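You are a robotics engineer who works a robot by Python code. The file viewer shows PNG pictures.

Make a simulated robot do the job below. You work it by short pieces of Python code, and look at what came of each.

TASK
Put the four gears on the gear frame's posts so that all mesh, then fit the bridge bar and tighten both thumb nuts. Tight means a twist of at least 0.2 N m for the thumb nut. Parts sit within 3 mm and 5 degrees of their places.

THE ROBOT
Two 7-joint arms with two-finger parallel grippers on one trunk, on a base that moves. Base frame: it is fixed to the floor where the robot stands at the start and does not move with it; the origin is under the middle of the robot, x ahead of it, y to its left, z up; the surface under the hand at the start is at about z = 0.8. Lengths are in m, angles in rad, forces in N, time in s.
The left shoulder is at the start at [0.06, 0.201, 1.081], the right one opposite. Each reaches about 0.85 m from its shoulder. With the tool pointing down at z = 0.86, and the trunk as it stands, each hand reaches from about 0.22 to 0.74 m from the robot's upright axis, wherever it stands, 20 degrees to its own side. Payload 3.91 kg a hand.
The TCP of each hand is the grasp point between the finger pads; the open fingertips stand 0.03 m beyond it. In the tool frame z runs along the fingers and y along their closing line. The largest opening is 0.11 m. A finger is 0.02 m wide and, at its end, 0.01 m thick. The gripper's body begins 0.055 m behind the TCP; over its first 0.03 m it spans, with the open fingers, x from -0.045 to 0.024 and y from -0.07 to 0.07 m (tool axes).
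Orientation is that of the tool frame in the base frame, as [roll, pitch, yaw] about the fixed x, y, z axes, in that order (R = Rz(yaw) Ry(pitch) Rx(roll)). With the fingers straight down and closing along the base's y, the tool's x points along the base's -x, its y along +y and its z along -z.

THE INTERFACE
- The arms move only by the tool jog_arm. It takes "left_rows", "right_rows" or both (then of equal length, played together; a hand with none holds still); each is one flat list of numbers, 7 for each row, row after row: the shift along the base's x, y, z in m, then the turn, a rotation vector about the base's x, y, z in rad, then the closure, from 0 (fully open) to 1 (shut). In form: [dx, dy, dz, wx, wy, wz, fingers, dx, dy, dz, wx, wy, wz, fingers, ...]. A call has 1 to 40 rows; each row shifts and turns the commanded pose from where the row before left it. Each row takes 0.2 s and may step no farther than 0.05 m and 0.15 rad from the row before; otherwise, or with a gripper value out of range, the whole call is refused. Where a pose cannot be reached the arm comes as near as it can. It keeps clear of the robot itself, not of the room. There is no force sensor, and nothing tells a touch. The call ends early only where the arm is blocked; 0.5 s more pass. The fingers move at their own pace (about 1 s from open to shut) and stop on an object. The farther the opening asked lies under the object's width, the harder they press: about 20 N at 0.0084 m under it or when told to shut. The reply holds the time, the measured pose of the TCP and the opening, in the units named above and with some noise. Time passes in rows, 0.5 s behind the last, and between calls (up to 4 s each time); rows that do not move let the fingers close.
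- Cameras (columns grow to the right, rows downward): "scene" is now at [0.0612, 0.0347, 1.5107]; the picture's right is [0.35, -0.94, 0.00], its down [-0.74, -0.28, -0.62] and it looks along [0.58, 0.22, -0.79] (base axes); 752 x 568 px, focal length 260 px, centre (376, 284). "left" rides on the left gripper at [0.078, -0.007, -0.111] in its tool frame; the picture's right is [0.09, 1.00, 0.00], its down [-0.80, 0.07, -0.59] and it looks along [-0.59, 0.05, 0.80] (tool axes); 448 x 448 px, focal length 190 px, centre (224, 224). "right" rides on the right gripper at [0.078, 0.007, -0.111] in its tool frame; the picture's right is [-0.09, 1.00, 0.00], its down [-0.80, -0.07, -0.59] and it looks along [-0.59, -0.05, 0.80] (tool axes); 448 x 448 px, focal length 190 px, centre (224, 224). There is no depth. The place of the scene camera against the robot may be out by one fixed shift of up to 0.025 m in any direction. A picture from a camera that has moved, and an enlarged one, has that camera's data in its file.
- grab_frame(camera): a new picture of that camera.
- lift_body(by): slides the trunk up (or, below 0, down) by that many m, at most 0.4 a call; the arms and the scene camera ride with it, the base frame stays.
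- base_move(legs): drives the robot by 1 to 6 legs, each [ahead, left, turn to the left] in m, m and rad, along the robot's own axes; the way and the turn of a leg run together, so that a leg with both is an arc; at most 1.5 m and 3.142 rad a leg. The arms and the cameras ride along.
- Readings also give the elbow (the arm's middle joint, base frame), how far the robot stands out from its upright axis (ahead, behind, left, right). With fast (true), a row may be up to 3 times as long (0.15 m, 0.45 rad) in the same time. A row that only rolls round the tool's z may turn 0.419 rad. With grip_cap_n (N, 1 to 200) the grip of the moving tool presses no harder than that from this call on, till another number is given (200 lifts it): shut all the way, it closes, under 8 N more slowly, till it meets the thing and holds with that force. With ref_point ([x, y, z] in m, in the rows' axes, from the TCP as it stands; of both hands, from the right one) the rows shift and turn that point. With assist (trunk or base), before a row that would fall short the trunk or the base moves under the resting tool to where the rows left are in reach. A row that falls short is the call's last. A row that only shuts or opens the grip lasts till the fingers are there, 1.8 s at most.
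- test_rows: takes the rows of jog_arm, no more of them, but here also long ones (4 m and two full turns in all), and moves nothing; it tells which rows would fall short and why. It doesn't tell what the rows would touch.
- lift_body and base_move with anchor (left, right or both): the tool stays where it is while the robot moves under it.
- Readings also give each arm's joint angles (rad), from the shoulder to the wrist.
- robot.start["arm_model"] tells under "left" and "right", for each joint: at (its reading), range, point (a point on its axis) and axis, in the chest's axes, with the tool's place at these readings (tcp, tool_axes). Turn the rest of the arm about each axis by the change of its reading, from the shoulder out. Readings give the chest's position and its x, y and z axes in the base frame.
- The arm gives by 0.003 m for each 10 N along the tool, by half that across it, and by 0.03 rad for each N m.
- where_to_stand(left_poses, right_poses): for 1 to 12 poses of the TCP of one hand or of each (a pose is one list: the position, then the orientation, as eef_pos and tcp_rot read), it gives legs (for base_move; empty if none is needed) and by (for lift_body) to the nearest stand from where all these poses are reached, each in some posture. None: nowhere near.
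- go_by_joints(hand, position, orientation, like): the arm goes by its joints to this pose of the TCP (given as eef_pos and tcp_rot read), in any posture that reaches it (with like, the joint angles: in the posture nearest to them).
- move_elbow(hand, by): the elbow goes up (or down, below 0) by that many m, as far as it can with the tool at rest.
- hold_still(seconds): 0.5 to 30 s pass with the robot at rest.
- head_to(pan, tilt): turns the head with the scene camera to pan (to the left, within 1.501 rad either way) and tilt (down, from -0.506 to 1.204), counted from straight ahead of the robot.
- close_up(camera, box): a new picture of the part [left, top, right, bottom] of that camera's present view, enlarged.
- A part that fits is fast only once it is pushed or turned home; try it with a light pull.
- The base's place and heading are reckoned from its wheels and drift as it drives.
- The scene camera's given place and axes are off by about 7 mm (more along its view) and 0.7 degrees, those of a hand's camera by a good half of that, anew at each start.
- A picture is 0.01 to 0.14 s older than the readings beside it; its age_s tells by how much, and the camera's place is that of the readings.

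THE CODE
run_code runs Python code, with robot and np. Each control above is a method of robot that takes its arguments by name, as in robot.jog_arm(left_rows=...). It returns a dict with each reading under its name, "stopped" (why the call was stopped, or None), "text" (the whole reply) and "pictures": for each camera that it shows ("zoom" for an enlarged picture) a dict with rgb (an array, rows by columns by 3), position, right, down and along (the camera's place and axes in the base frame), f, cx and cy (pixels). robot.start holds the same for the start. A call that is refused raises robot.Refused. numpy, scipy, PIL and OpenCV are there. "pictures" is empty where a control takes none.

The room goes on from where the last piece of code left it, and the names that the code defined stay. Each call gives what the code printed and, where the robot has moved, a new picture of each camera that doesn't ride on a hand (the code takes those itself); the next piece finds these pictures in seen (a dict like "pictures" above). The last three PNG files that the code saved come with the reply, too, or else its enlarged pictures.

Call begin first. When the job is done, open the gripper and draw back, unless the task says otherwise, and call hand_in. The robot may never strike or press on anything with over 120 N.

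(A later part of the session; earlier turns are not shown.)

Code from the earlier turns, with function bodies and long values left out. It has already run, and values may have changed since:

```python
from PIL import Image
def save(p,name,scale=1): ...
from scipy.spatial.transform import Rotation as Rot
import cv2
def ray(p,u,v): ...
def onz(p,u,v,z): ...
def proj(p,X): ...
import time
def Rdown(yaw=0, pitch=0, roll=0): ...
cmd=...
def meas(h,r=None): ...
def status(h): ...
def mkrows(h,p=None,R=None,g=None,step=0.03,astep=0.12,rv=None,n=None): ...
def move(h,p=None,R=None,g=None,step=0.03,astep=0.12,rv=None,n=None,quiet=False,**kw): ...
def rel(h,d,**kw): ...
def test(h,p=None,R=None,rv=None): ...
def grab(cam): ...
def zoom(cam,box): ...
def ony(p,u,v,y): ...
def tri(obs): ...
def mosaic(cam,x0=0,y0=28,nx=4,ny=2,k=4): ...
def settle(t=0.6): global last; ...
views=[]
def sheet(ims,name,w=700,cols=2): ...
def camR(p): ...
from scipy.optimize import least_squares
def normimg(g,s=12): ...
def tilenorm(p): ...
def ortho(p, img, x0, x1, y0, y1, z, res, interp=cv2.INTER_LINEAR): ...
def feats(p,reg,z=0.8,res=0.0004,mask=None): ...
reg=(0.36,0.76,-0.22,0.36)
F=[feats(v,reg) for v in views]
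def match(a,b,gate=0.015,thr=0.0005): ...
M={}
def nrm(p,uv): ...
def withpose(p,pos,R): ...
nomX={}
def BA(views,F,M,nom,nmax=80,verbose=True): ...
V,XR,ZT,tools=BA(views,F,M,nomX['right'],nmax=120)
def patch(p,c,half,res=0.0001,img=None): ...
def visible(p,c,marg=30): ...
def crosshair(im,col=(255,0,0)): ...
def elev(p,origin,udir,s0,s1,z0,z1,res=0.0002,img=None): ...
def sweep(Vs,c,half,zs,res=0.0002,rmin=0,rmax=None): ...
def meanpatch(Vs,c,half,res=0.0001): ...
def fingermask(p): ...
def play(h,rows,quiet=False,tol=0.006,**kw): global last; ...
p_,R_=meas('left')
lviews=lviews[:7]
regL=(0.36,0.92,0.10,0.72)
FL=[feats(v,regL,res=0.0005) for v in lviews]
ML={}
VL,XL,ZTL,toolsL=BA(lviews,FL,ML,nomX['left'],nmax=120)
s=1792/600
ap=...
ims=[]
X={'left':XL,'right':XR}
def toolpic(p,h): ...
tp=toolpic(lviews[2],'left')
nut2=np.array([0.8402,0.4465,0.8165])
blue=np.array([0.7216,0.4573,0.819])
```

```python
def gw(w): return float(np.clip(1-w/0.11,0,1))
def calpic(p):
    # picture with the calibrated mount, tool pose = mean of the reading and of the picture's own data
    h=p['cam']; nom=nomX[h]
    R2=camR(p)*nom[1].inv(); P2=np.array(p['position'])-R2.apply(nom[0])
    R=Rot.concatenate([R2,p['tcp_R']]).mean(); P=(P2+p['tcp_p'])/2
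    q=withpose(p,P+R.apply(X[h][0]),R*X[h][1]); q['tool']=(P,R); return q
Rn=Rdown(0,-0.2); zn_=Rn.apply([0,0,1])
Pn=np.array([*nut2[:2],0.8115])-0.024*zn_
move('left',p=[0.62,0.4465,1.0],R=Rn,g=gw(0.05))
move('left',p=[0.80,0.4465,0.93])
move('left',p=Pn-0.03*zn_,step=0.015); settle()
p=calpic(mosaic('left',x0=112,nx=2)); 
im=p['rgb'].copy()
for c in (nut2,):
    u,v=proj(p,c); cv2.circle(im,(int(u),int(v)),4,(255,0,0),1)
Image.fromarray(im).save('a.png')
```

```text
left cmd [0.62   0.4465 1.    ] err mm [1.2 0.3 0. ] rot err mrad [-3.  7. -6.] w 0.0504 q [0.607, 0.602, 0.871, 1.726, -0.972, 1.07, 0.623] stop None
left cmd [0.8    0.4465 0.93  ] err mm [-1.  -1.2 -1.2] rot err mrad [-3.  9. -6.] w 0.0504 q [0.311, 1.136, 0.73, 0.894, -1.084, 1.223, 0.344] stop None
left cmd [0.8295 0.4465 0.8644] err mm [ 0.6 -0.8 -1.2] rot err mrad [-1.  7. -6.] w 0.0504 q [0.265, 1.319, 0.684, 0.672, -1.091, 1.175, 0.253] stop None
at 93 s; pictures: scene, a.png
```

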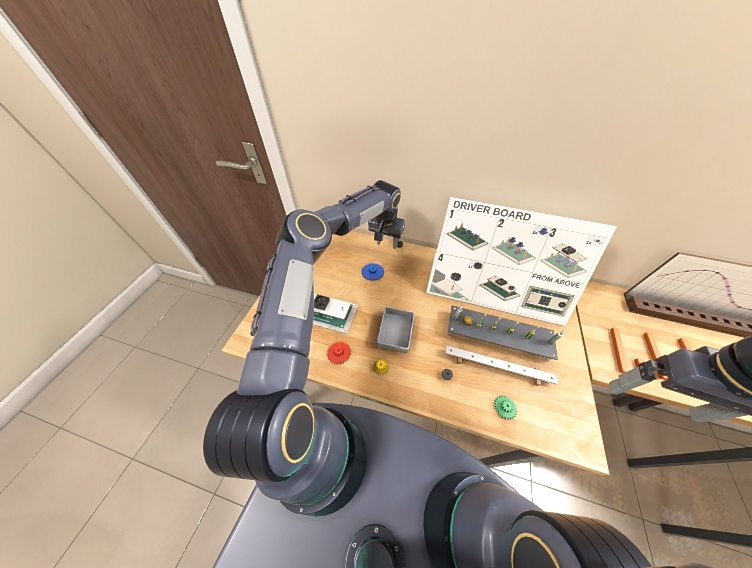

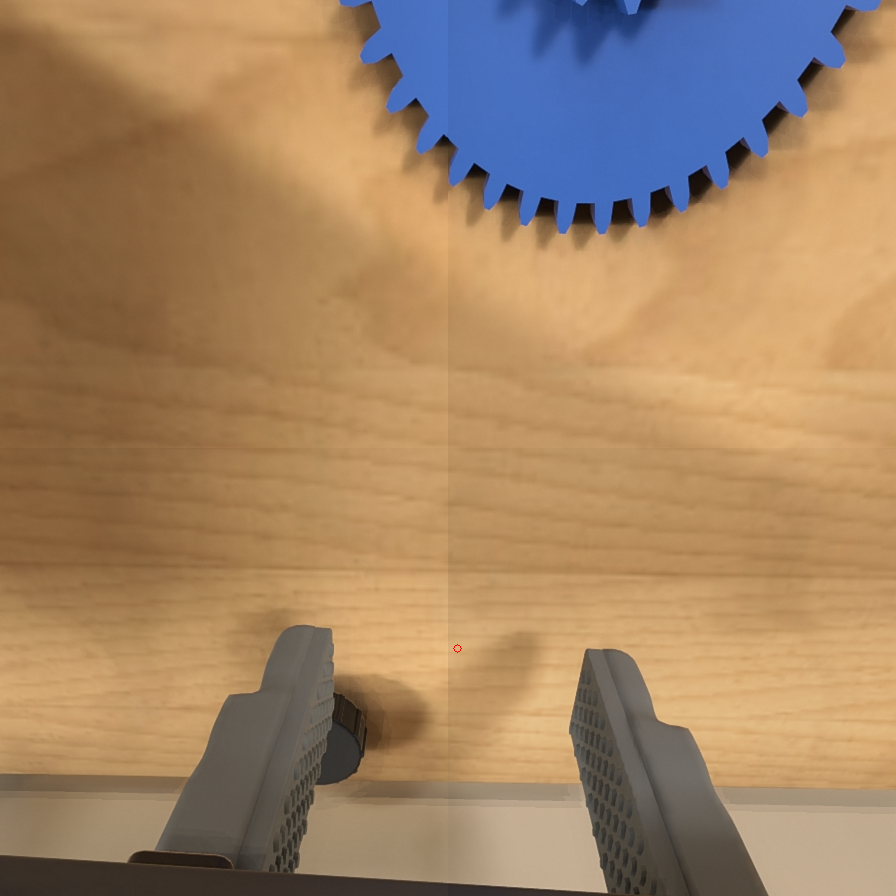

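```python
print(onz(p,312,742,0.8165))
z0=zoom('scene',[340,200,465,295]); save(z0,'a.png')
move('left',p=[0.80,0.43,0.93]); settle()
p=calpic(mosaic('left'))
im=p['rgb'].copy()
for c in (nut2,blue):
    u,v=proj(p,c); cv2.circle(im,(int(u),int(v)),6,(255,0,0),2)
Image.fromarray(im).resize((1434,717)).save('b.png')
z0=zoom('scene',[190,170,640,480]); save(z0,'c.png',1.6)
```

```text
[0.8741 0.411  0.8165]
left cmd [0.8  0.43 0.93] err mm [-1.1 -1.  -1. ] rot err mrad [-1.  5. -4.] w 0.0504 q [0.284, 1.141, 0.719, 0.904, -1.087, 1.216, 0.38] stop None
at 95 s; pictures: scene, a.png, b.png, c.png
```

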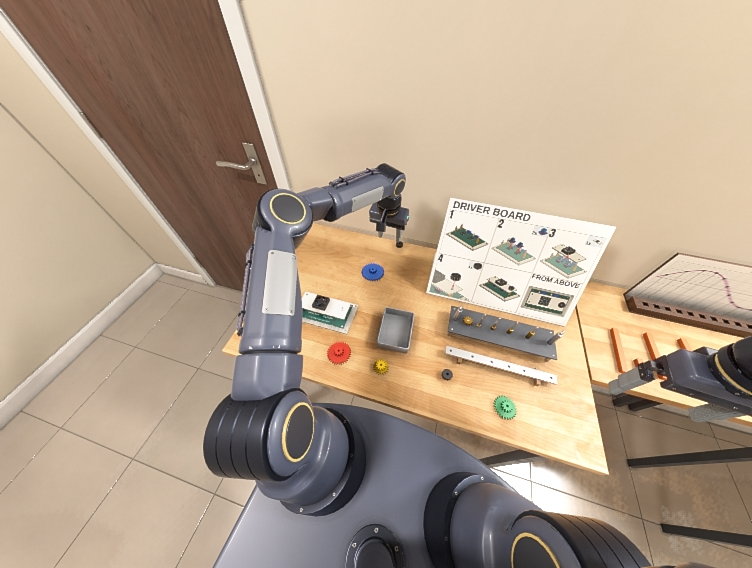

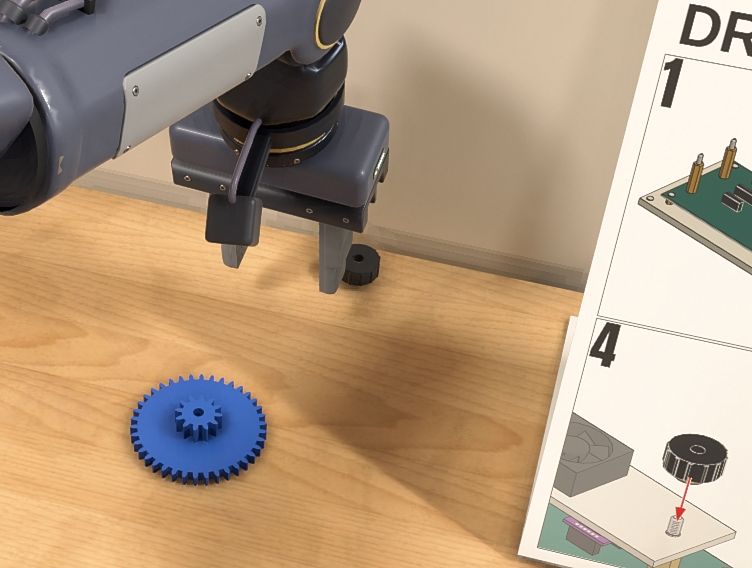

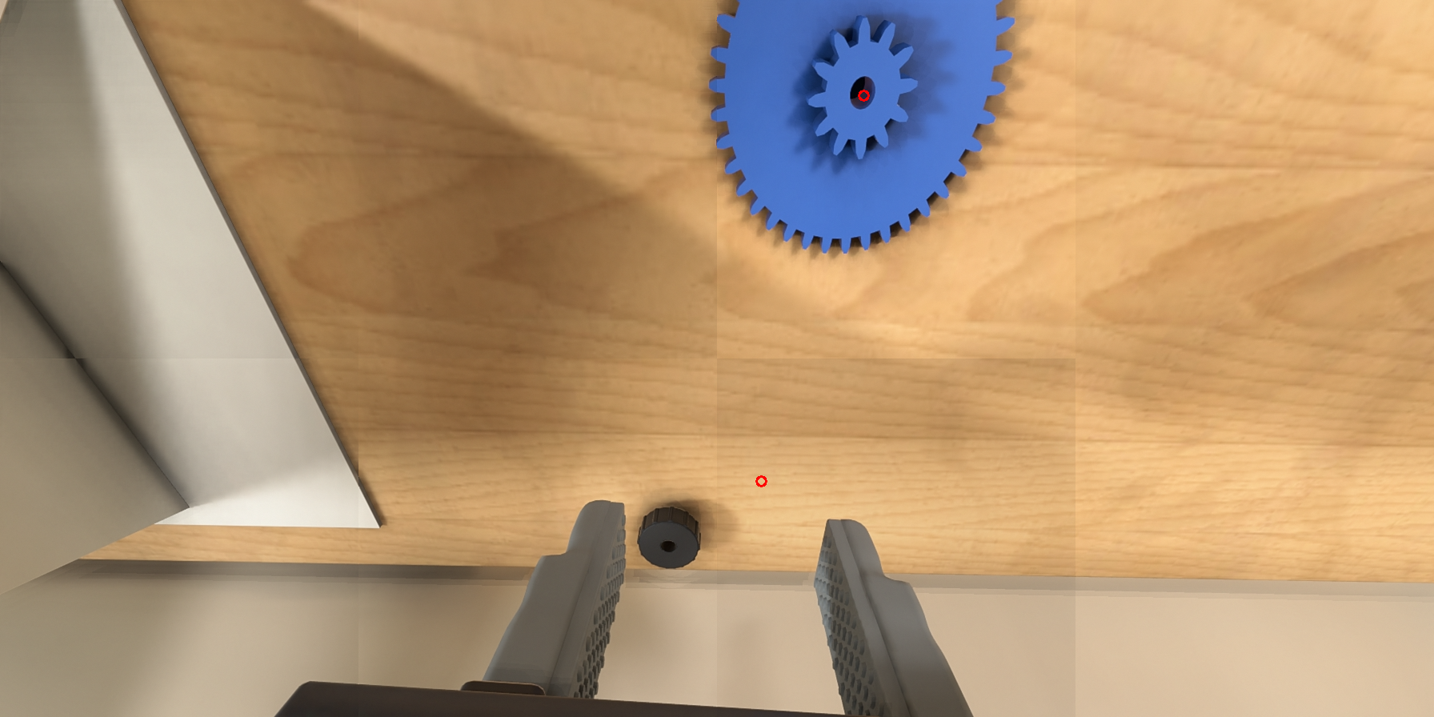

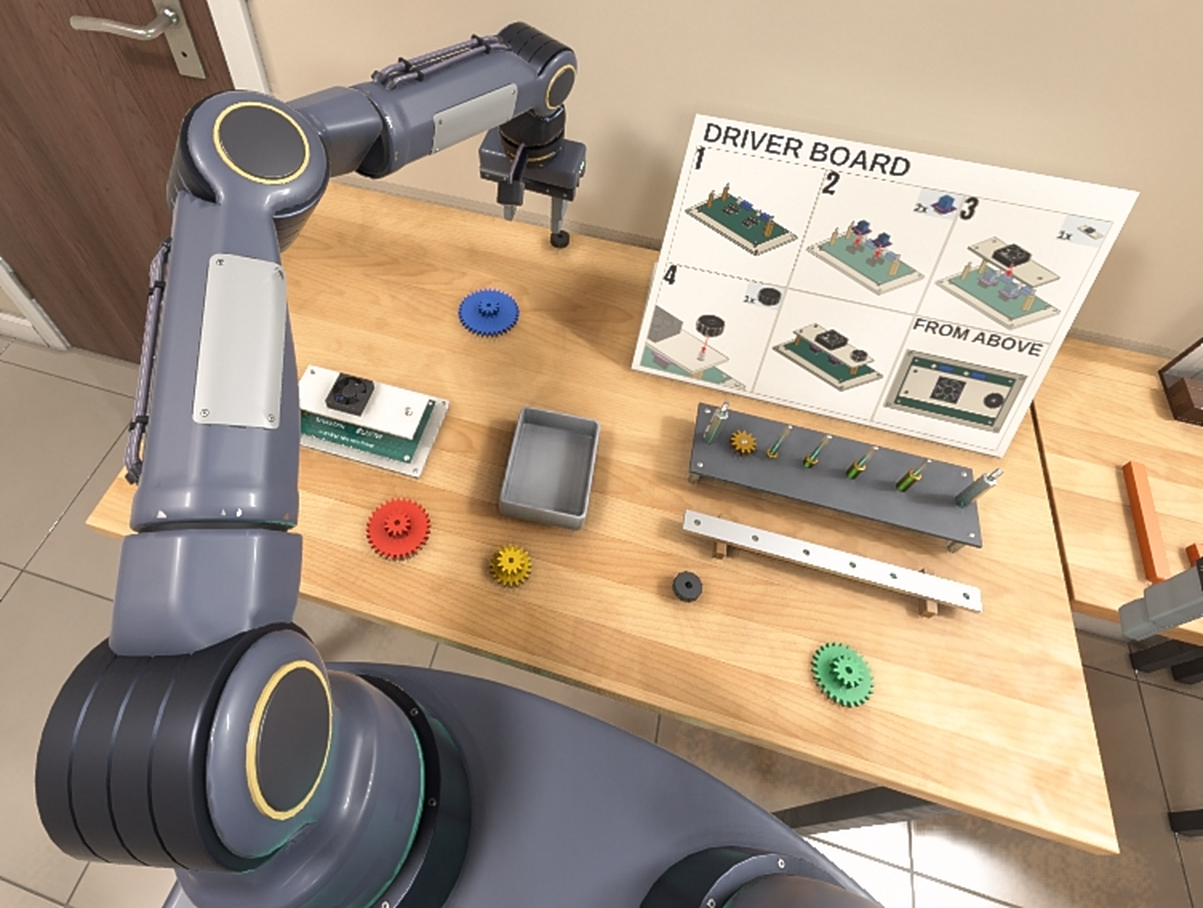

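```python
nut2=onz(p,667/0.8,546/0.8,0.8165); print(nut2)
Rn=Rdown(0,-0.4); zn_=Rn.apply([0,0,1])
Pn=np.array([*nut2[:2],0.8125])-0.025*zn_
test('left',p=Pn,R=Rn)
move('left',p=Pn-0.07*zn_,R=Rn,step=0.02)
move('left',p=Pn-0.025*zn_,step=0.015); settle()
p=calpic(mosaic('left',x0=112,nx=2)); 
im=p['rgb'].copy()
u,v=proj(p,nut2); cv2.circle(im,(int(u),int(v)),4,(255,0,0),1)
Image.fromarray(im).save('a.png')
```

```text
[0.8775 0.4093 0.8165]
every row is in reach
left cmd [0.8405 0.4093 0.9   ] err mm [ 0.1 -1.8 -0.6] rot err mrad [-3.  2.  0.] w 0.0504 q [0.265, 1.211, 0.693, 0.909, -1.22, 0.972, 0.485] stop None
left cmd [0.8581 0.4093 0.8586] err mm [ 0.3 -1.8 -1.4] rot err mrad [-3.  4.  0.] w 0.0504 q [0.244, 1.328, 0.67, 0.768, -1.215, 0.939, 0.421] stop None
at 97 s; pictures: scene, a.png
```

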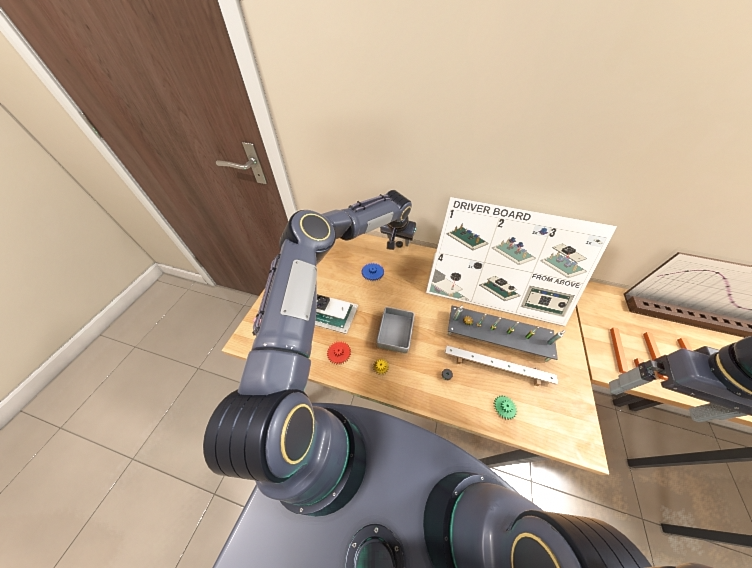

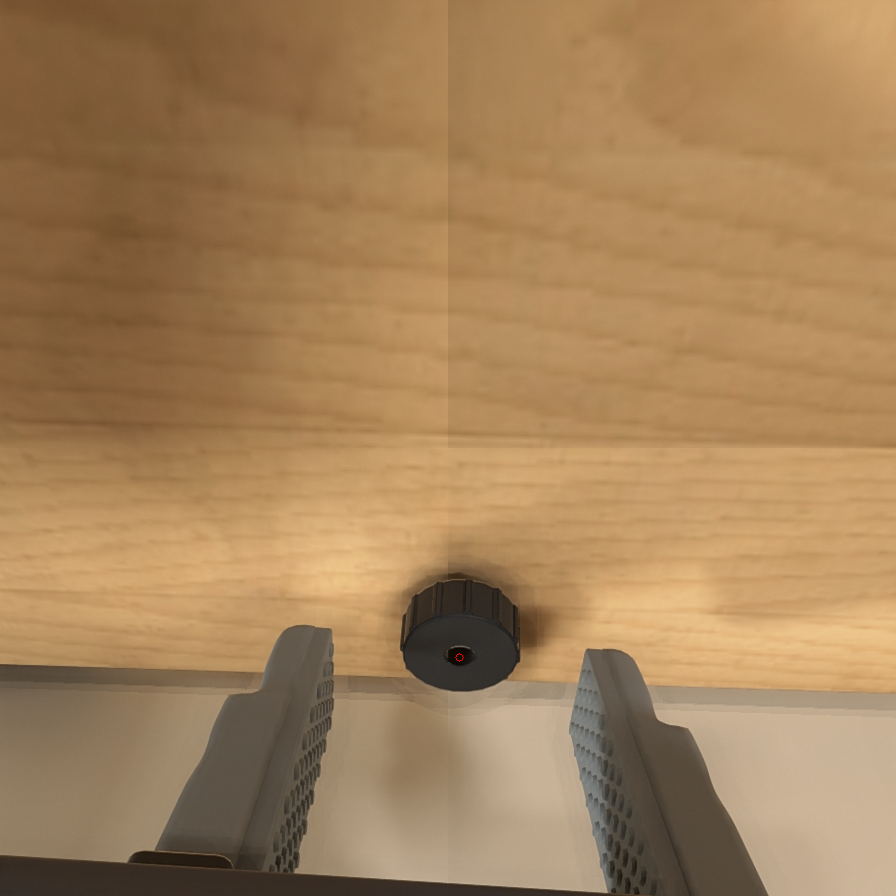

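```python
Pn=Pn+np.array([-0.001,0.0012,0])
move('left',p=Pn,step=0.008)
move('left',g=1.0,grip_cap_n=15); settle()
status('left')
p0=calpic(mosaic('left',x0=168,y0=140,nx=1,ny=1))
rel('left',[-0.004,0,0.02],step=0.006)
rel('left',[-0.04,0,0.06],step=0.02); settle()
p=calpic(mosaic('left',x0=168,y0=140,nx=1,ny=1))
Image.fromarray(np.hstack([p0['rgb'],p['rgb']])).save('a.png')
```

```text
left cmd [0.8668 0.4105 0.8355] err mm [ 1.  -2.9 -1.4] rot err mrad [-3.  4.  0.] w 0.0504 q [0.23, 1.398, 0.663, 0.675, -1.206, 0.923, 0.374] stop None
left cmd [0.8668 0.4105 0.8355] err mm [ 0.5 -2.9 -1.3] rot err mrad [1. 2. 1.] w 0.0259 q [0.23, 1.393, 0.658, 0.688, -1.211, 0.916, 0.386] stop None
left cmd [0.8668 0.4105 0.8355] err mm [ 0.5 -3.  -1.3] rot err mrad [1. 2. 1.] w 0.0259 q [0.23, 1.395, 0.658, 0.688, -1.211, 0.916, 0.386] stop None
left cmd [0.8628 0.4105 0.8555] err mm [-1.1 -1.1 -0.4] rot err mrad [1. 2. 1.] w 0.0259 q [0.234, 1.34, 0.654, 0.74, -1.203, 0.932, 0.407] stop None
left cmd [0.8228 0.4105 0.9155] err mm [-1.6 -0.6 -0.1] rot err mrad [1. 2. 1.] w 0.0259 q [0.284, 1.127, 0.672, 1.035, -1.21, 0.953, 0.543] stop None
at 103 s; pictures: scene, a.png
```

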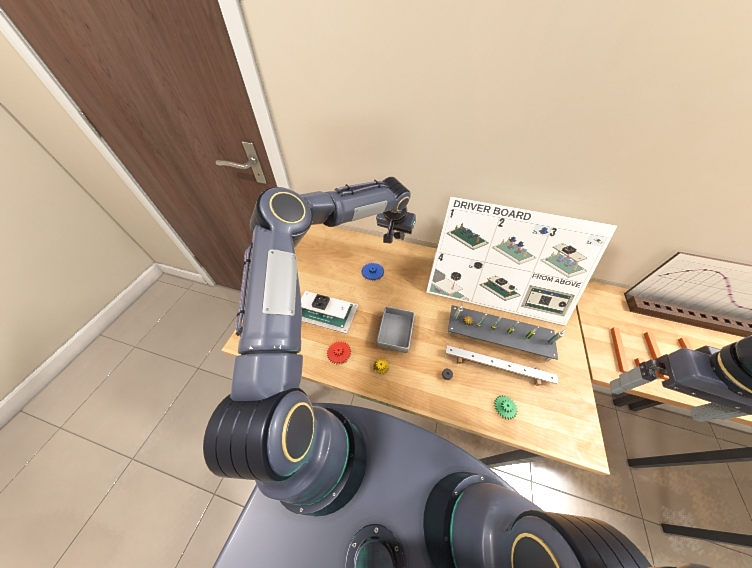

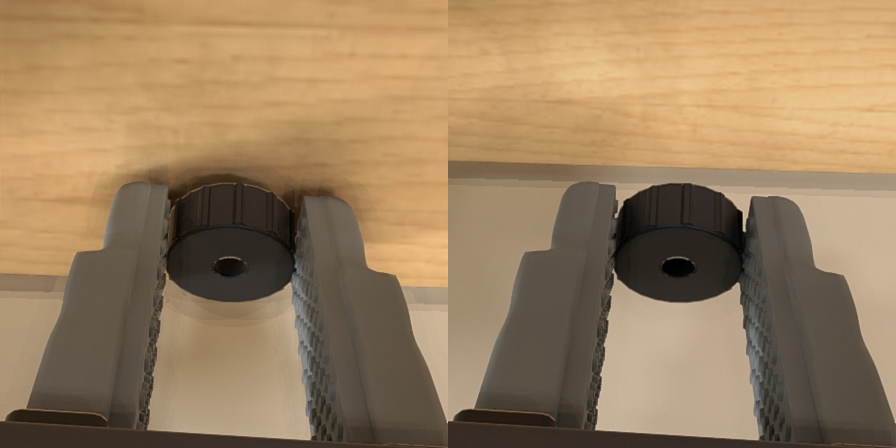

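```python
Rp=Rdown(-1.1,-0.4)
Pp=np.array([0.445,0.075,0.8125])-0.025*Rp.apply([0,0,1])
move('left',p=[0.66,0.41,0.98])
test('left',p=Pp+[0,0,0.12],R=Rp)
move('left',p=Pp+[0,0,0.14],R=Rp)
test('left',p=Pp)
move('left',p=Pp+[0,0,0.02],step=0.02); settle()
p=calpic(mosaic('left')); save(p,'a.png',0.7)
print(p['tool'][0]-cmd['left']['p'])
```

```text
left cmd [0.66 0.41 0.98] err mm [-0.7 -1.4 -2.7] rot err mrad [-1.  2.  0.] w 0.0259 q [0.461, 0.654, 0.742, 1.772, -1.216, 0.843, 0.88] stop None
every row is in reach
left cmd [0.4406 0.0837 0.9755] err mm [-1.1 -3.  -1.3] rot err mrad [ 4. -3.  1.] w 0.0259 q [-0.169, 0.925, 0.932, 1.995, -1.309, 0.86, 0.775] stop None
every row is in reach
left cmd [0.4406 0.0837 0.8555] err mm [ 0.1 -0.6 -0.4] rot err mrad [ 4. -3.  1.] w 0.0259 q [-0.201, 1.169, 0.691, 2.026, -1.763, 0.716, 1.077] stop None
[ 0.     -0.0007 -0.0001]
at 111 s; pictures: scene, a.png
```

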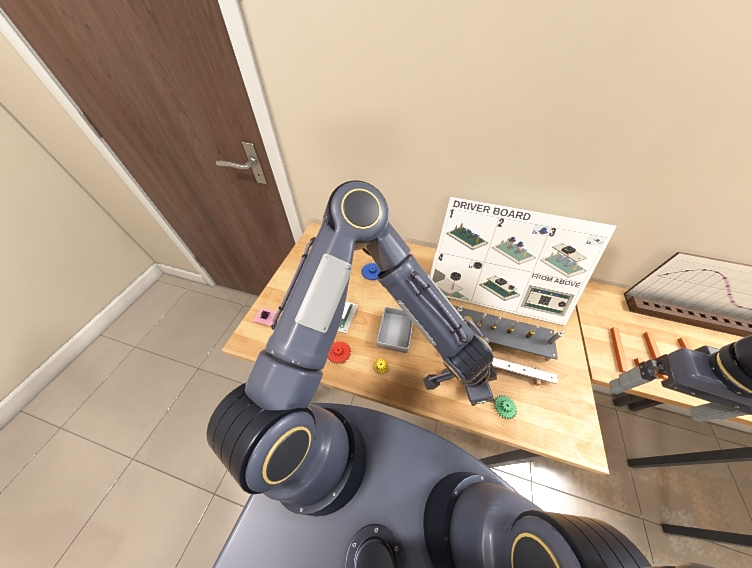

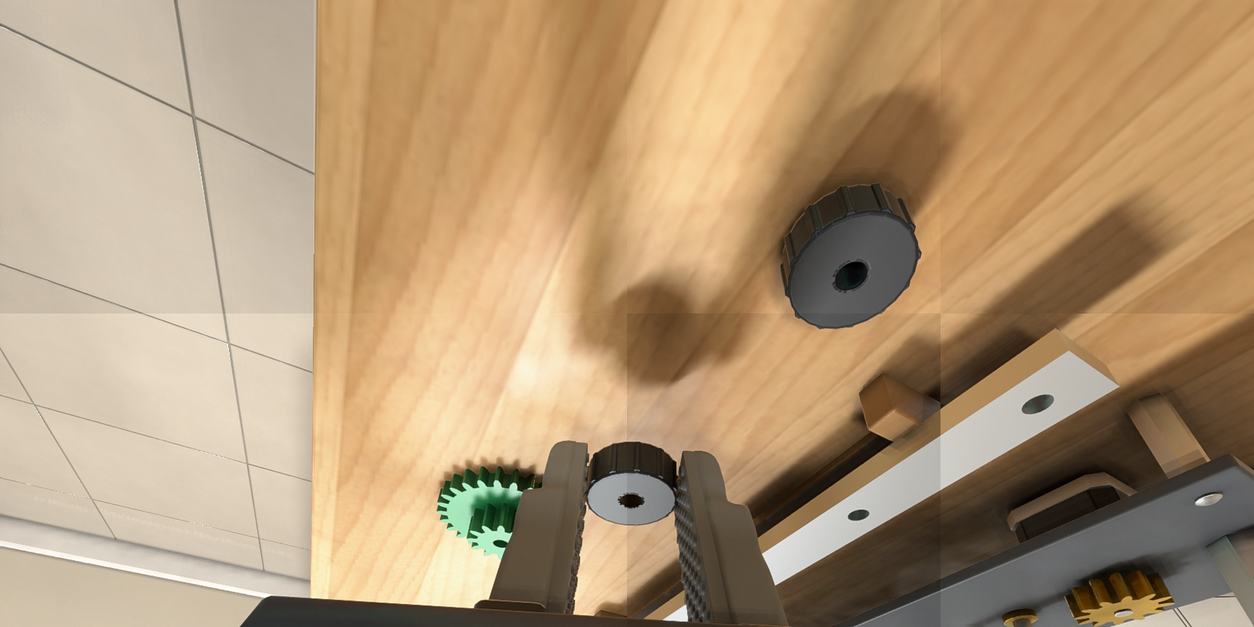

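```python
move('left',p=Pp+[0,0,-0.001],step=0.005); settle()
move('left',g=gw(0.045)); settle()
p1=calpic(mosaic('left',x0=168,y0=140,nx=1,ny=1))
rel('left',[-0.005,0.01,0.04],step=0.015)
rel('left',[0,0.03,0.10])
Rb=Rdown(0.068)
Pb=np.array([blue[0],blue[1],0.8078+0.002+0.03])
move('left',p=[0.60,0.42,1.0],R=Rb,g=gw(0.05))
move('left',p=Pb+[0,0,0.08])
move('left',p=Pb+[0,0,0.025],step=0.015); settle()
p=calpic(mosaic('left',x0=112,nx=2)); 
im=p['rgb'].copy()
u,v=proj(p,blue); cv2.circle(im,(int(u),int(v)),4,(255,0,0),1)
Image.fromarray(im).save('a.png'); save(p1,'b.png')
print(p['tool'][0]-cmd['left']['p'])
```

```text
left cmd [0.4406 0.0837 0.8345] err mm [-0.8 -0.4 -0.3] rot err mrad [ 4. -3.  1.] w 0.0259 q [-0.201, 1.222, 0.656, 2.016, -1.847, 0.705, 1.129] stop None
left cmd [0.4406 0.0837 0.8345] err mm [ 0.4 -1.4 -0.7] rot err mrad [4. 1. 3.] w 0.0452 q [-0.201, 1.222, 0.654, 2.016, -1.847, 0.703, 1.127] stop None
left cmd [0.4356 0.0937 0.8745] err mm [ 0.2 -0.9 -0.5] rot err mrad [3. 1. 3.] w 0.0452 q [-0.188, 1.1, 0.714, 2.072, -1.702, 0.712, 1.052] stop None
left cmd [0.4356 0.1237 0.9745] err mm [ 1.2 -1.2 -0.4] rot err mrad [ 3. -2.  3.] w 0.0452 q [-0.058, 0.836, 0.951, 2.11, -1.292, 0.808, 0.747] stop None
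left cmd [0.6  0.42 1.  ] err mm [-1.  -0.9 -1.2] rot err mrad [5. 6. 3.] w 0.05 q [0.482, 0.649, 0.812, 1.655, -0.85, 1.26, 0.691] stop None
left cmd [0.7216 0.4573 0.9198] err mm [ 1.4 -1.7 -0.7] rot err mrad [ 1.  4. -0.] w 0.05 q [0.382, 1.026, 0.682, 1.127, -0.972, 1.302, 0.464] stop None
left cmd [0.7216 0.4573 0.8648] err mm [-0.2 -2.2 -0.7] rot err mrad [ 1.  4. -0.] w 0.05 q [0.396, 1.103, 0.628, 1.145, -1.004, 1.197, 0.483] stop None
[-0.0005 -0.001  -0.0008]
at 124 s; pictures: scene, a.png, b.png
```

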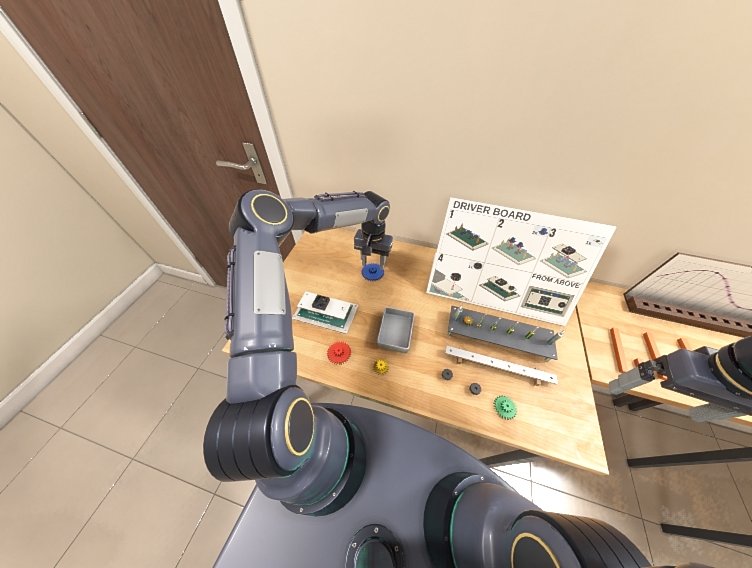

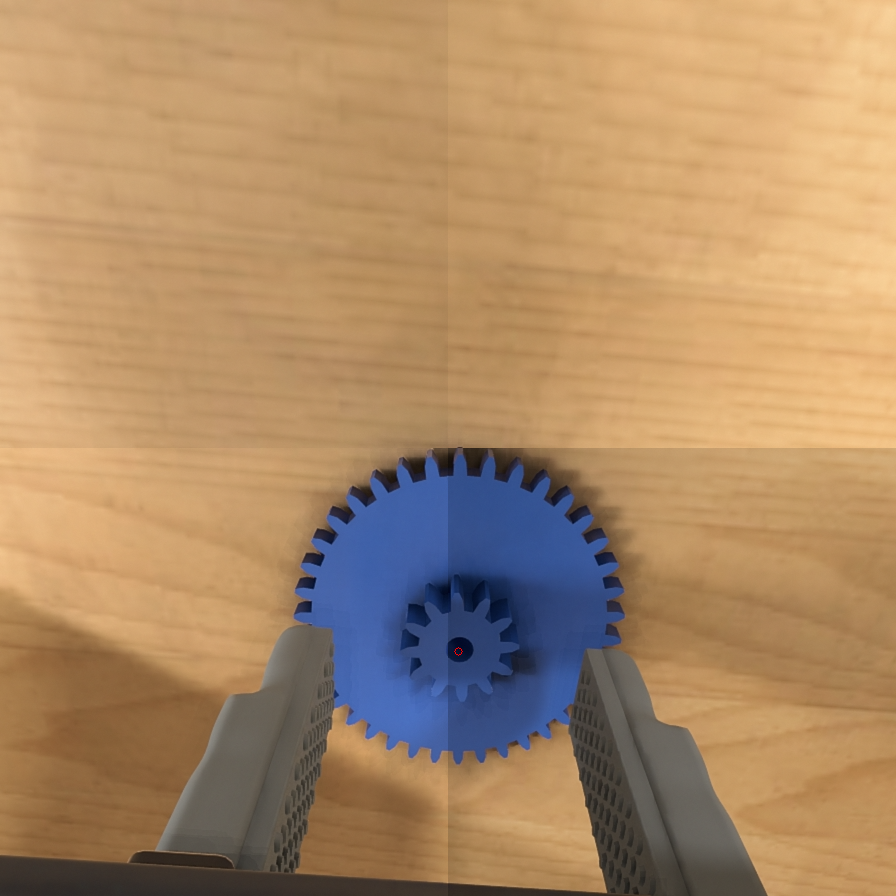

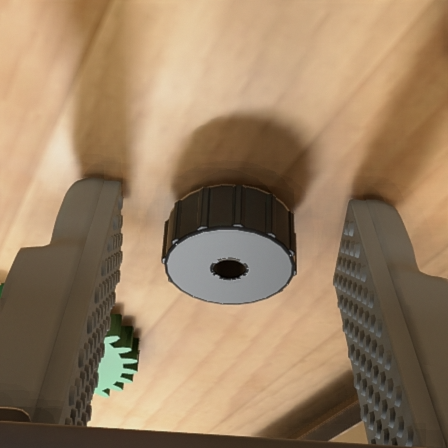

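```python
from scipy.optimize import minimize
from scipy.ndimage import map_coordinates
def outline(N):
    rp=N*1.0
    if N==12: prof=[(9.8,1.42),(10.6,1.42),(11.4,1.33),(12.0,1.15),(12.8,0.83),(13.4,0.52)]
    else: prof=[(rp-2.2,1.55),(rp-1.5,1.5),(rp-0.7,1.36),(rp,1.17),(rp+0.8,0.87),(rp+1.4,0.6)]
    P=[];Nn=[]
    for k in range(N):
        a=2*np.pi*k/N; c,s=np.cos(a),np.sin(a); Rm=np.array([[c,-s],[s,c]])
        for sg in (1,-1):
            for r,w in prof:
                P.append(Rm@[np.sqrt(r*r-w*w),sg*w]); n=np.array([0.35 if r>rp-0.5 else 0.1,sg]); Nn.append(Rm@n/np.linalg.norm(n))
        P.append(Rm@[rp+1.6,0]); Nn.append(Rm@[1,0])
        for d in (-0.08,0,0.08):
            b=a+np.pi/N+d*12/N; P.append((rp-2.45)*np.array([np.cos(b),np.sin(b)])); Nn.append([np.cos(b),np.sin(b)])
    return np.array(P)*1e-3,np.array(Nn)
def circ(r,n=48):
    a=np.arange(n)*2*np.pi/n; d=np.c_[np.cos(a),np.sin(a)]; return d*r,d
def prep(p,s=0.8):
    if 'blur' not in p: p['blur']=cv2.GaussianBlur(np.sqrt(p['rgb'].astype(np.float32)),(0,0),s)
    return p['blur']
def samp(p,X):
    uv=(proj(p,X)-0.5).astype(np.float32)
    return cv2.remap(prep(p),uv[:,0][None].copy(),uv[:,1][None].copy(),cv2.INTER_CUBIC,borderMode=cv2.BORDER_REPLICATE)[0]
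def place2(P,c,ph,Rm=None):
    cs,sn=np.cos(ph),np.sin(ph)
    Q=np.c_[P[:,0]*cs-P[:,1]*sn,P[:,0]*sn+P[:,1]*cs,np.zeros(len(P))]
    if Rm is not None: Q=Q@Rm.T
    return Q+c
def escore(p,model,c,ph,d=0.0002,Rm=None,cap=2.0):
    P,Nn=model
    a=samp(p,place2(P+Nn*d,c,ph,Rm)); b=samp(p,place2(P-Nn*d,c,ph,Rm))
    e=np.linalg.norm(a-b,axis=1)
    return np.mean(cap*np.tanh(e/cap))
def fitgear(ps,N,c,freez=False,srch=0.0015,ph0=None,hole=False):
    ps=ps if isinstance(ps,list) else [ps]
    model=outline(N) if isinstance(N,int) else N
    if hole:
        h=circ(0.0032); model=(np.r_[model[0],h[0]],np.r_[model[1],h[1]])
    c=np.array(c,float); best=None
    st=np.arange(-srch,srch+1e-9,0.0005)
    phs=[ph0] if ph0 is not None else np.arange(10)*2*np.pi/N/10
    cand=[]
    for dx in st:
        for dy in st:
            for ph in phs:
                cand.append((sum(escore(p,model,c+[dx,dy,0],ph,0.00035) for p in ps),dx,dy,ph))
    cand.sort(reverse=True); R_=np.abs(model[0]).max()
    for s0,dx,dy,ph in cand[:4]:
        f=lambda x:-sum(escore(p,model,c+[x[0]*1e-3,x[1]*1e-3,x[3]*1e-3 if freez else 0],x[2]*1e-3/R_) for p in ps)
        x0=np.array([dx*1e3,dy*1e3,ph*R_*1e3]+([0] if freez else []))
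        o=minimize(f,x0,method='Nelder-Mead',options=dict(initial_simplex=np.vstack([x0,x0+0.25*np.eye(len(x0))]),xatol=0.01,fatol=1e-4))
        if best is None or o.fun<best.fun: best=o
    x=best.x
    return c+[x[0]*1e-3,x[1]*1e-3,x[3]*1e-3 if freez else 0],x[2]*1e-3/R_,-best.fun/len(ps)
def draw(im,p,P,c,ph,col=(255,255,255),Rm=None,k=1):
    for u,v in proj(p,place2(P,c,ph,Rm))*k: cv2.circle(im,(int(u*16-8),int(v*16-8)),12,col,-1,cv2.LINE_AA,4)
def showfit(p,items,c,half=200,k=2):
    im=cv2.resize(p['rgb'],None,fx=k,fy=k,interpolation=cv2.INTER_CUBIC)
    for it in items: draw(im,p,*it,k=k)
    u,v=(proj(p,c)*k).astype(int); h=half*k
    im=np.pad(im,((h,h),(h,h),(0,0)))
    return im[v:v+2*h,u:u+2*h]
def wrap(a,per): return (a+per/2)%per-per/2
t0=time.time()
c1,ph1,s1=fitgear(p,12,blue,hole=True); c2,ph2,s2=fitgear(p,38,blue-[0,0,0.011])
print(c1,np.degrees(ph1),s1,c2,np.degrees(ph2),s2,time.time()-t0)
Image.fromarray(showfit(p,[(outline(12)[0],c1,ph1),(outline(38)[0],c2,ph2)],c2,190,3)).save('a.png')
```

```text
[0.7211 0.4575 0.819 ] 12.0212585510433 1.5409157276153564 [0.7211 0.4575 0.808 ] -0.6252217088077391 1.4685653448104858 0.42199063301086426
at 124 s; pictures: a.png
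```

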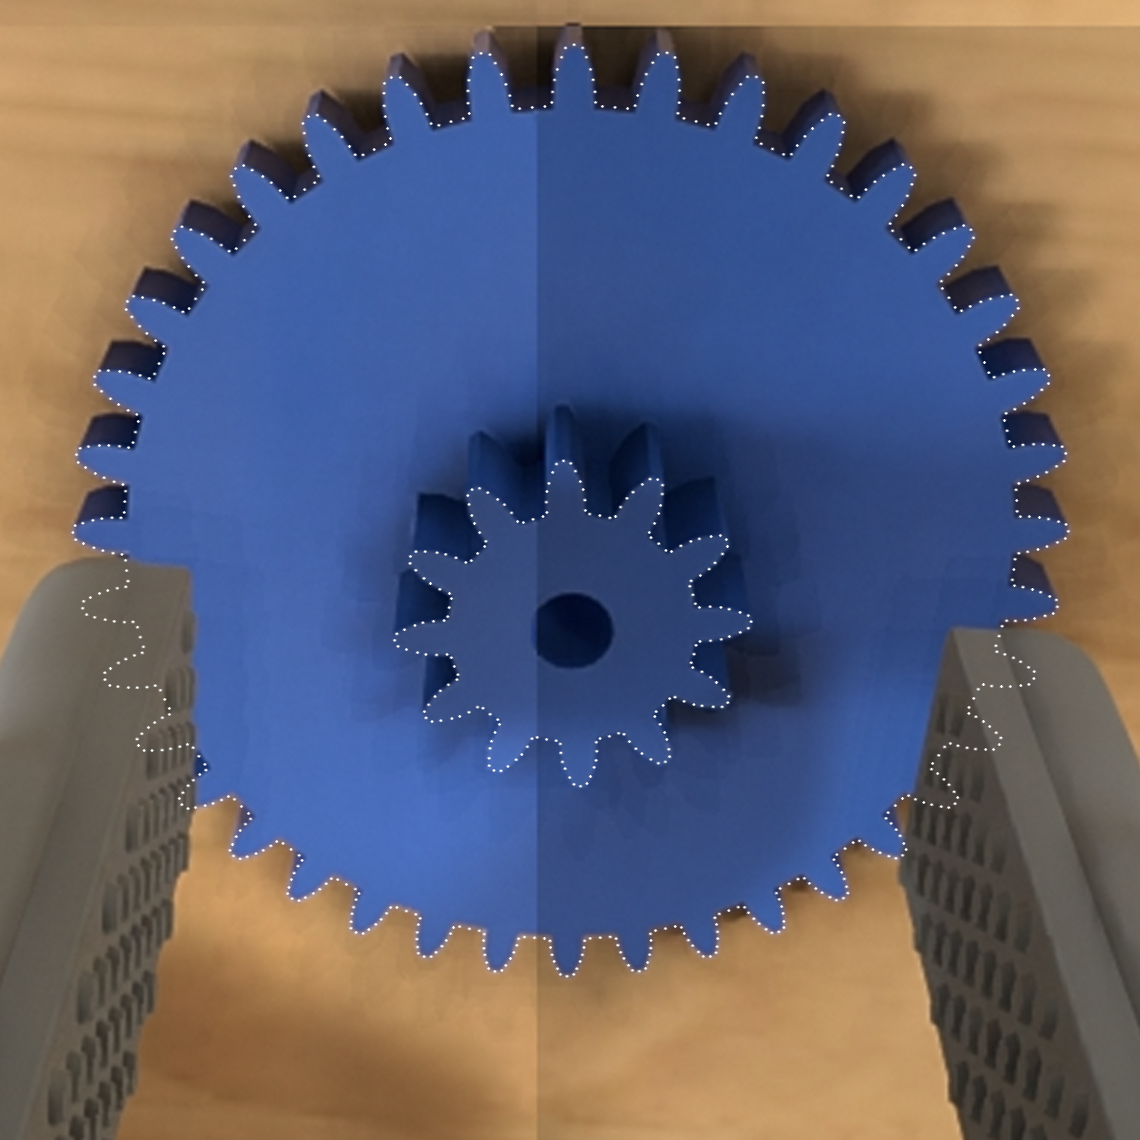

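```python
yb=ph1-np.radians(15)
Pb=np.array([c1[0]+0.0005,c1[1]+0.0012,0.8405])
move('left',p=Pb+[0,0,0.025],R=Rdown(yb))
move('left',p=Pb,step=0.008)
move('left',g=1.0,grip_cap_n=20); settle(); status('left')
p0=calpic(mosaic('left',x0=168,y0=140,nx=1,ny=1))
rel('left',[0,0,0.02],step=0.006)
rel('left',[0,0,0.07],step=0.02); settle()
p=calpic(mosaic('left',x0=168,y0=140,nx=1,ny=1))
Image.fromarray(np.hstack([p0['rgb'],p['rgb']])).save('a.png')
```

```text
left cmd [0.7216 0.4587 0.8655] err mm [ 0.  -0.4 -0.9] rot err mrad [ 3.  6. -5.] w 0.05 q [0.412, 1.112, 0.661, 1.141, -1.03, 1.218, 0.363] stop None
left cmd [0.7216 0.4587 0.8405] err mm [-0.9 -2.5 -1.8] rot err mrad [ 2.  5. -4.] w 0.05 q [0.415, 1.15, 0.637, 1.138, -1.044, 1.175, 0.368] stop None
left cmd [0.7216 0.4587 0.8405] err mm [ 0.  -0.8 -1.3] rot err mrad [ 2.  8. -3.] w 0.0256 q [0.414, 1.152, 0.637, 1.131, -1.042, 1.18, 0.365] stop None
left cmd [0.7216 0.4587 0.8405] err mm [ 0.  -0.8 -1.3] rot err mrad [ 2.  8. -3.] w 0.0256 q [0.414, 1.152, 0.637, 1.131, -1.042, 1.18, 0.365] stop None
left cmd [0.7216 0.4587 0.8605] err mm [ 0.1 -1.1 -1.3] rot err mrad [ 2.  8. -3.] w 0.0256 q [0.407, 1.117, 0.644, 1.138, -1.021, 1.206, 0.36] stop None
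left cmd [0.7216 0.4587 0.9305] err mm [ 0.8 -1.4 -1.8] rot err mrad [ 2.  8. -3.] w 0.0256 q [0.384, 1.018, 0.698, 1.121, -0.972, 1.328, 0.337] stop None
at 131 s; pictures: scene, a.png
```

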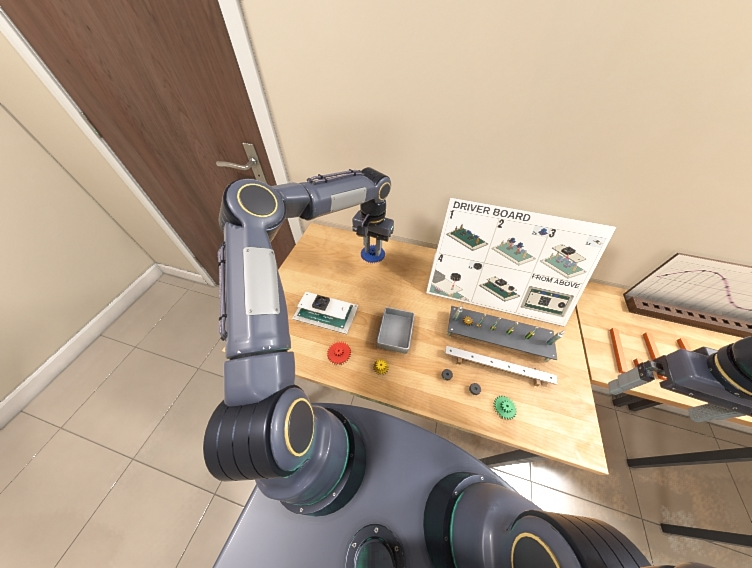

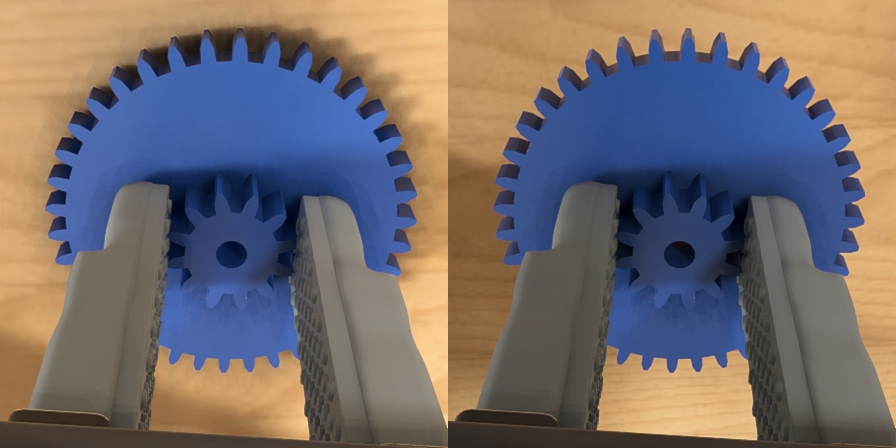

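```python
Rp=Rdown(yb-np.radians(60))
move('left',p=[0.60,0.36,0.96])
test('left',p=[0.415,0.225,0.94],R=Rp)
move('left',p=[0.415,0.225,0.94],R=Rp)
move('left',p=[0.415,0.225,0.86],step=0.02); settle()
p=calpic(mosaic('left')); save(p,'a.png',0.6)
move('left',p=[0.415,0.225,0.8395],step=0.005); settle()
move('left',g=gw(0.045)); settle()
rel('left',[0,0,0.03],step=0.01)
rel('left',[0,0.02,0.10])
move('left',p=[0.50,0.55,1.05],R=Rdown(-0.6),g=0)
test('right',p=[0.414,0.439,0.84],R=Rdown(1.57))
test('right',p=[0.418,0.316,0.84],R=Rdown(1.57))
```

```text
left cmd [0.6  0.36 0.96] err mm [-0.4 -2.5 -1.8] rot err mrad [ 2.  8. -3.] w 0.0256 q [0.337, 0.777, 0.763, 1.674, -0.927, 1.197, 0.752] stop None
every row is in reach
left cmd [0.415 0.225 0.94 ] err mm [-1.5 -2.5 -2.6] rot err mrad [ 4.  6. -6.] w 0.0256 q [0.061, 0.855, 0.949, 2.15, -1.07, 1.112, 0.525] stop None
left cmd [0.415 0.225 0.86 ] err mm [-0.7 -2.4 -1.6] rot err mrad [ 2. -2. -3.] w 0.0256 q [0.023, 1.035, 0.757, 2.176, -1.347, 0.977, 0.681] stop None
left cmd [0.415  0.225  0.8395] err mm [-0.8 -1.8  1. ] rot err mrad [ 4. -1. -3.] w 0.0256 q [0.012, 1.08, 0.705, 2.169, -1.412, 0.948, 0.716] stop None
left cmd [0.415  0.225  0.8395] err mm [-1.8 -3.  -1.2] rot err mrad [ 3.  1. -3.] w 0.0445 q [0.012, 1.082, 0.703, 2.169, -1.412, 0.946, 0.716] stop None
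left cmd [0.415  0.225  0.8695] err mm [-1.  -0.5 -0.4] rot err mrad [ 3.  1. -3.] w 0.0445 q [0.021, 1.002, 0.771, 2.178, -1.302, 0.983, 0.656] stop None
left cmd [0.415  0.245  0.9695] err mm [-1.2 -1.5 -0.5] rot err mrad [ 3.  1. -3.] w 0.0445 q [0.152, 0.747, 1.042, 2.168, -0.977, 1.152, 0.436] stop None
left cmd [0.5  0.55 1.05] err mm [ 0.3 -1.9 -1.2] rot err mrad [5. 3. 2.] w 0.1097 q [1.243, 0.311, 1.241, 1.85, -0.686, 1.264, -0.374] stop None
every row is in reach
every row is in reach
at 147 s; pictures: scene, a.png
```

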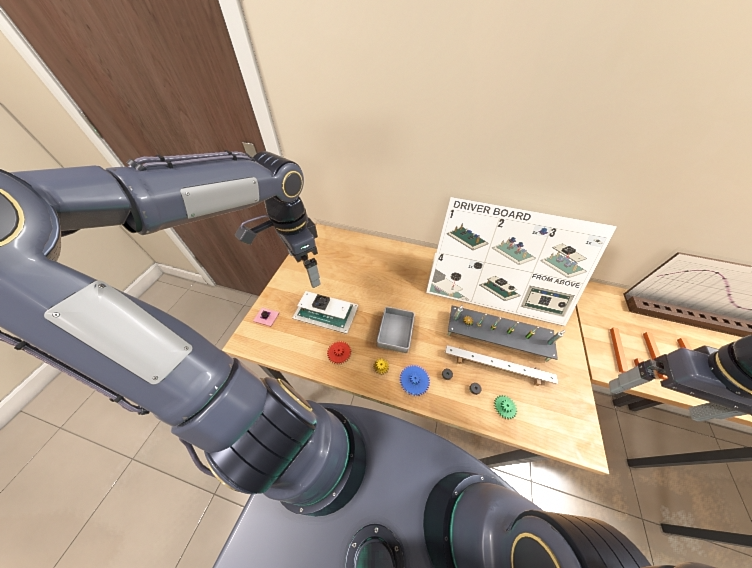

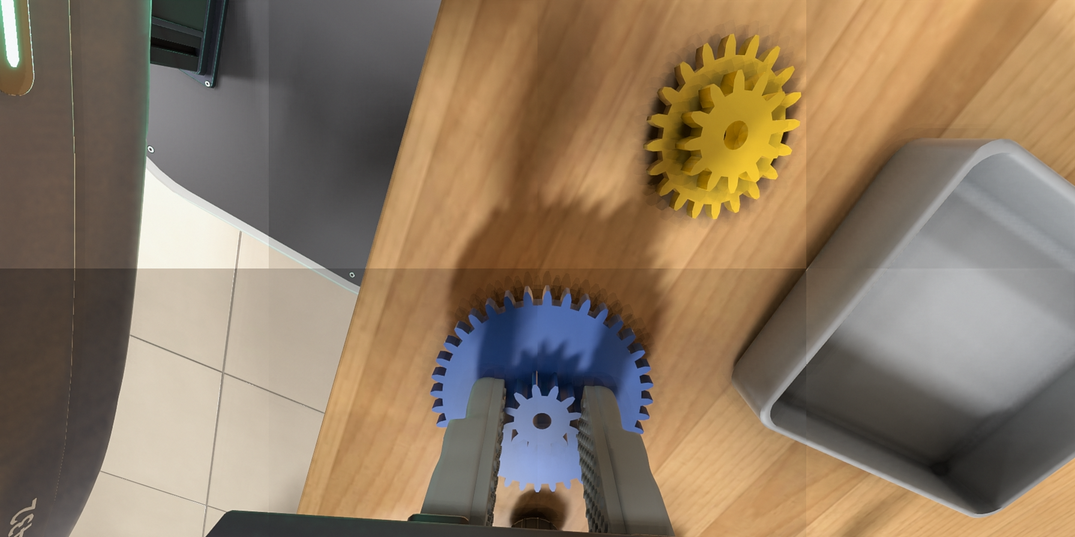

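```python
from scipy.spatial import cKDTree
def planepts(p,uv,z):
    d=nrm(p,uv)@camR(p).as_matrix().T; o=np.array(p['position'])
    return o+d*((z-o[2])/d[:,2:3])
cnt=[np.zeros(len(f['X']),int) for f in F]
for (i,j),m in M.items():
    A_=planepts(V[i],F[i]['uv'][m[:,0]],ZT); B_=planepts(V[j],F[j]['uv'][m[:,1]],ZT)
    ok=np.linalg.norm(A_-B_,axis=1)<0.0004
    cnt[i][m[ok,0]]+=1; cnt[j][m[ok,1]]+=1
MX=np.vstack([planepts(V[i],F[i]['uv'][cnt[i]>=1],ZT) for i in range(len(F))]); MD=np.vstack([F[i]['d'][cnt[i]>=1] for i in range(len(F))])
MT=cKDTree(MX[:,:2]); print(len(MX))
def localize(p,verbose=True,gate=0.005):
    h=p['cam']; q=calpic(p)
    m=np.full(p['rgb'].shape[:2],255,np.uint8)
    f=feats(q,reg,z=ZT,mask=m)
    nb=MT.query_ball_point(f['X'][:,:2],gate)
    a=[];b=[]
    for i,l in enumerate(nb):
        if not l: continue
        d=np.linalg.norm(MD[l]-f['d'][i],axis=1); j=d.argmin()
        if d[j]<230: a.append(i); b.append(l[j])
    uv=f['uv'][a]; Xw=MX[b]
    H,inl=cv2.findHomography(f['X'][a,:2]*1000,Xw[:,:2]*1000,cv2.RANSAC,0.4); inl=inl.ravel()>0
    uv=uv[inl]; Xw=Xw[inl]; nn=nrm(q,uv)
    P0=np.array(q['position']); R0=camR(q)
    def res(x):
        o=P0+x[:3]*1e-3; d=nn@(Rot.from_rotvec(x[3:]*1e-3)*R0).as_matrix().T
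        e=(o[:2]+d[:,:2]*((ZT-o[2])/d[:,2:3])-Xw[:,:2]).ravel()/0.00015
        return np.r_[np.sign(e)*np.sqrt(2*(np.sqrt(1+e*e)-1)),x[:3]/0.7,x[3:]/0.8]
    s=least_squares(res,np.zeros(6))
    o=withpose(q,P0+s.x[:3]*1e-3,Rot.from_rotvec(s.x[3:]*1e-3)*R0)
    Rt=camR(o)*X[h][1].inv(); o['tool']=(o['position']-Rt.apply(X[h][0]),Rt)
    if verbose:
        sd=np.sqrt(np.diag(np.linalg.inv(s.jac.T@s.jac)))
        print('loc n',len(uv),'corr',s.x.round(1),'sd',sd.round(2),'| true-cmd',((o['tool'][0]-p['cmd_p'])*1000).round(2),((Rt*p['cmd_R'].inv()).as_rotvec()*1000).round(1))
    return o
def look(h='right',**kw):
    settle(); return localize(mosaic(h,**kw))
move('right',p=[0.45,0.05,1.0],R=Rdown(1.0),g=gw(0.045))
move('right',p=[0.418,0.316,0.96],R=Rdown(1.52))
move('right',p=[0.418,0.316,0.865],step=0.02)
p=look()
WT=0.806; PT=0.817
c1,ph1,s1=fitgear(p,12,[0.418,0.316,PT],hole=True,srch=0.003); c2,ph2,s2=fitgear(p,20,[*c1[:2],WT])
print(c1,np.degrees(ph1),s1,c2,np.degrees(ph2),s2)
Image.fromarray(showfit(p,[(outline(12)[0],c1,ph1),(outline(20)[0],c2,ph2)],c2,150,3)).save('a.png')
```

```text
28821
right cmd [0.45 0.05 1.  ] err mm [ 0.1 -1.   0.5] rot err mrad [-7.  0.  1.] w 0.0454 q [-0.504, 0.223, -0.239, 2.168, -0.375, 0.89, -0.478] stop None
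right cmd [0.418 0.316 0.96 ] err mm [ 1.4 -2.1  0.1] rot err mrad [-2.  3. -2.] w 0.0454 q [-0.888, 0.777, 0.035, 1.817, -0.311, 0.857, -0.361] stop None
right cmd [0.418 0.316 0.865] err mm [ 1.5  0.6 -1.4] rot err mrad [ 0.  3. -3.] w 0.0454 q [-0.878, 0.998, -0.017, 1.852, -0.374, 0.597, -0.312] stop None
loc n 306 corr [ 0.8  0.7 -1.2 -0.4  0.3  0.9] sd [0.06 0.08 0.09 0.4  0.4  0.13] | true-cmd [ 0.92 -0.07 -0.95] [ 1.   3.6 -2.6]
[0.4177 0.317  0.817 ] 11.997137629664332 1.8052711486816406 [0.4177 0.317  0.806 ] 2.9760252665662703 1.6271216869354248
at 153 s; pictures: scene, a.png
```

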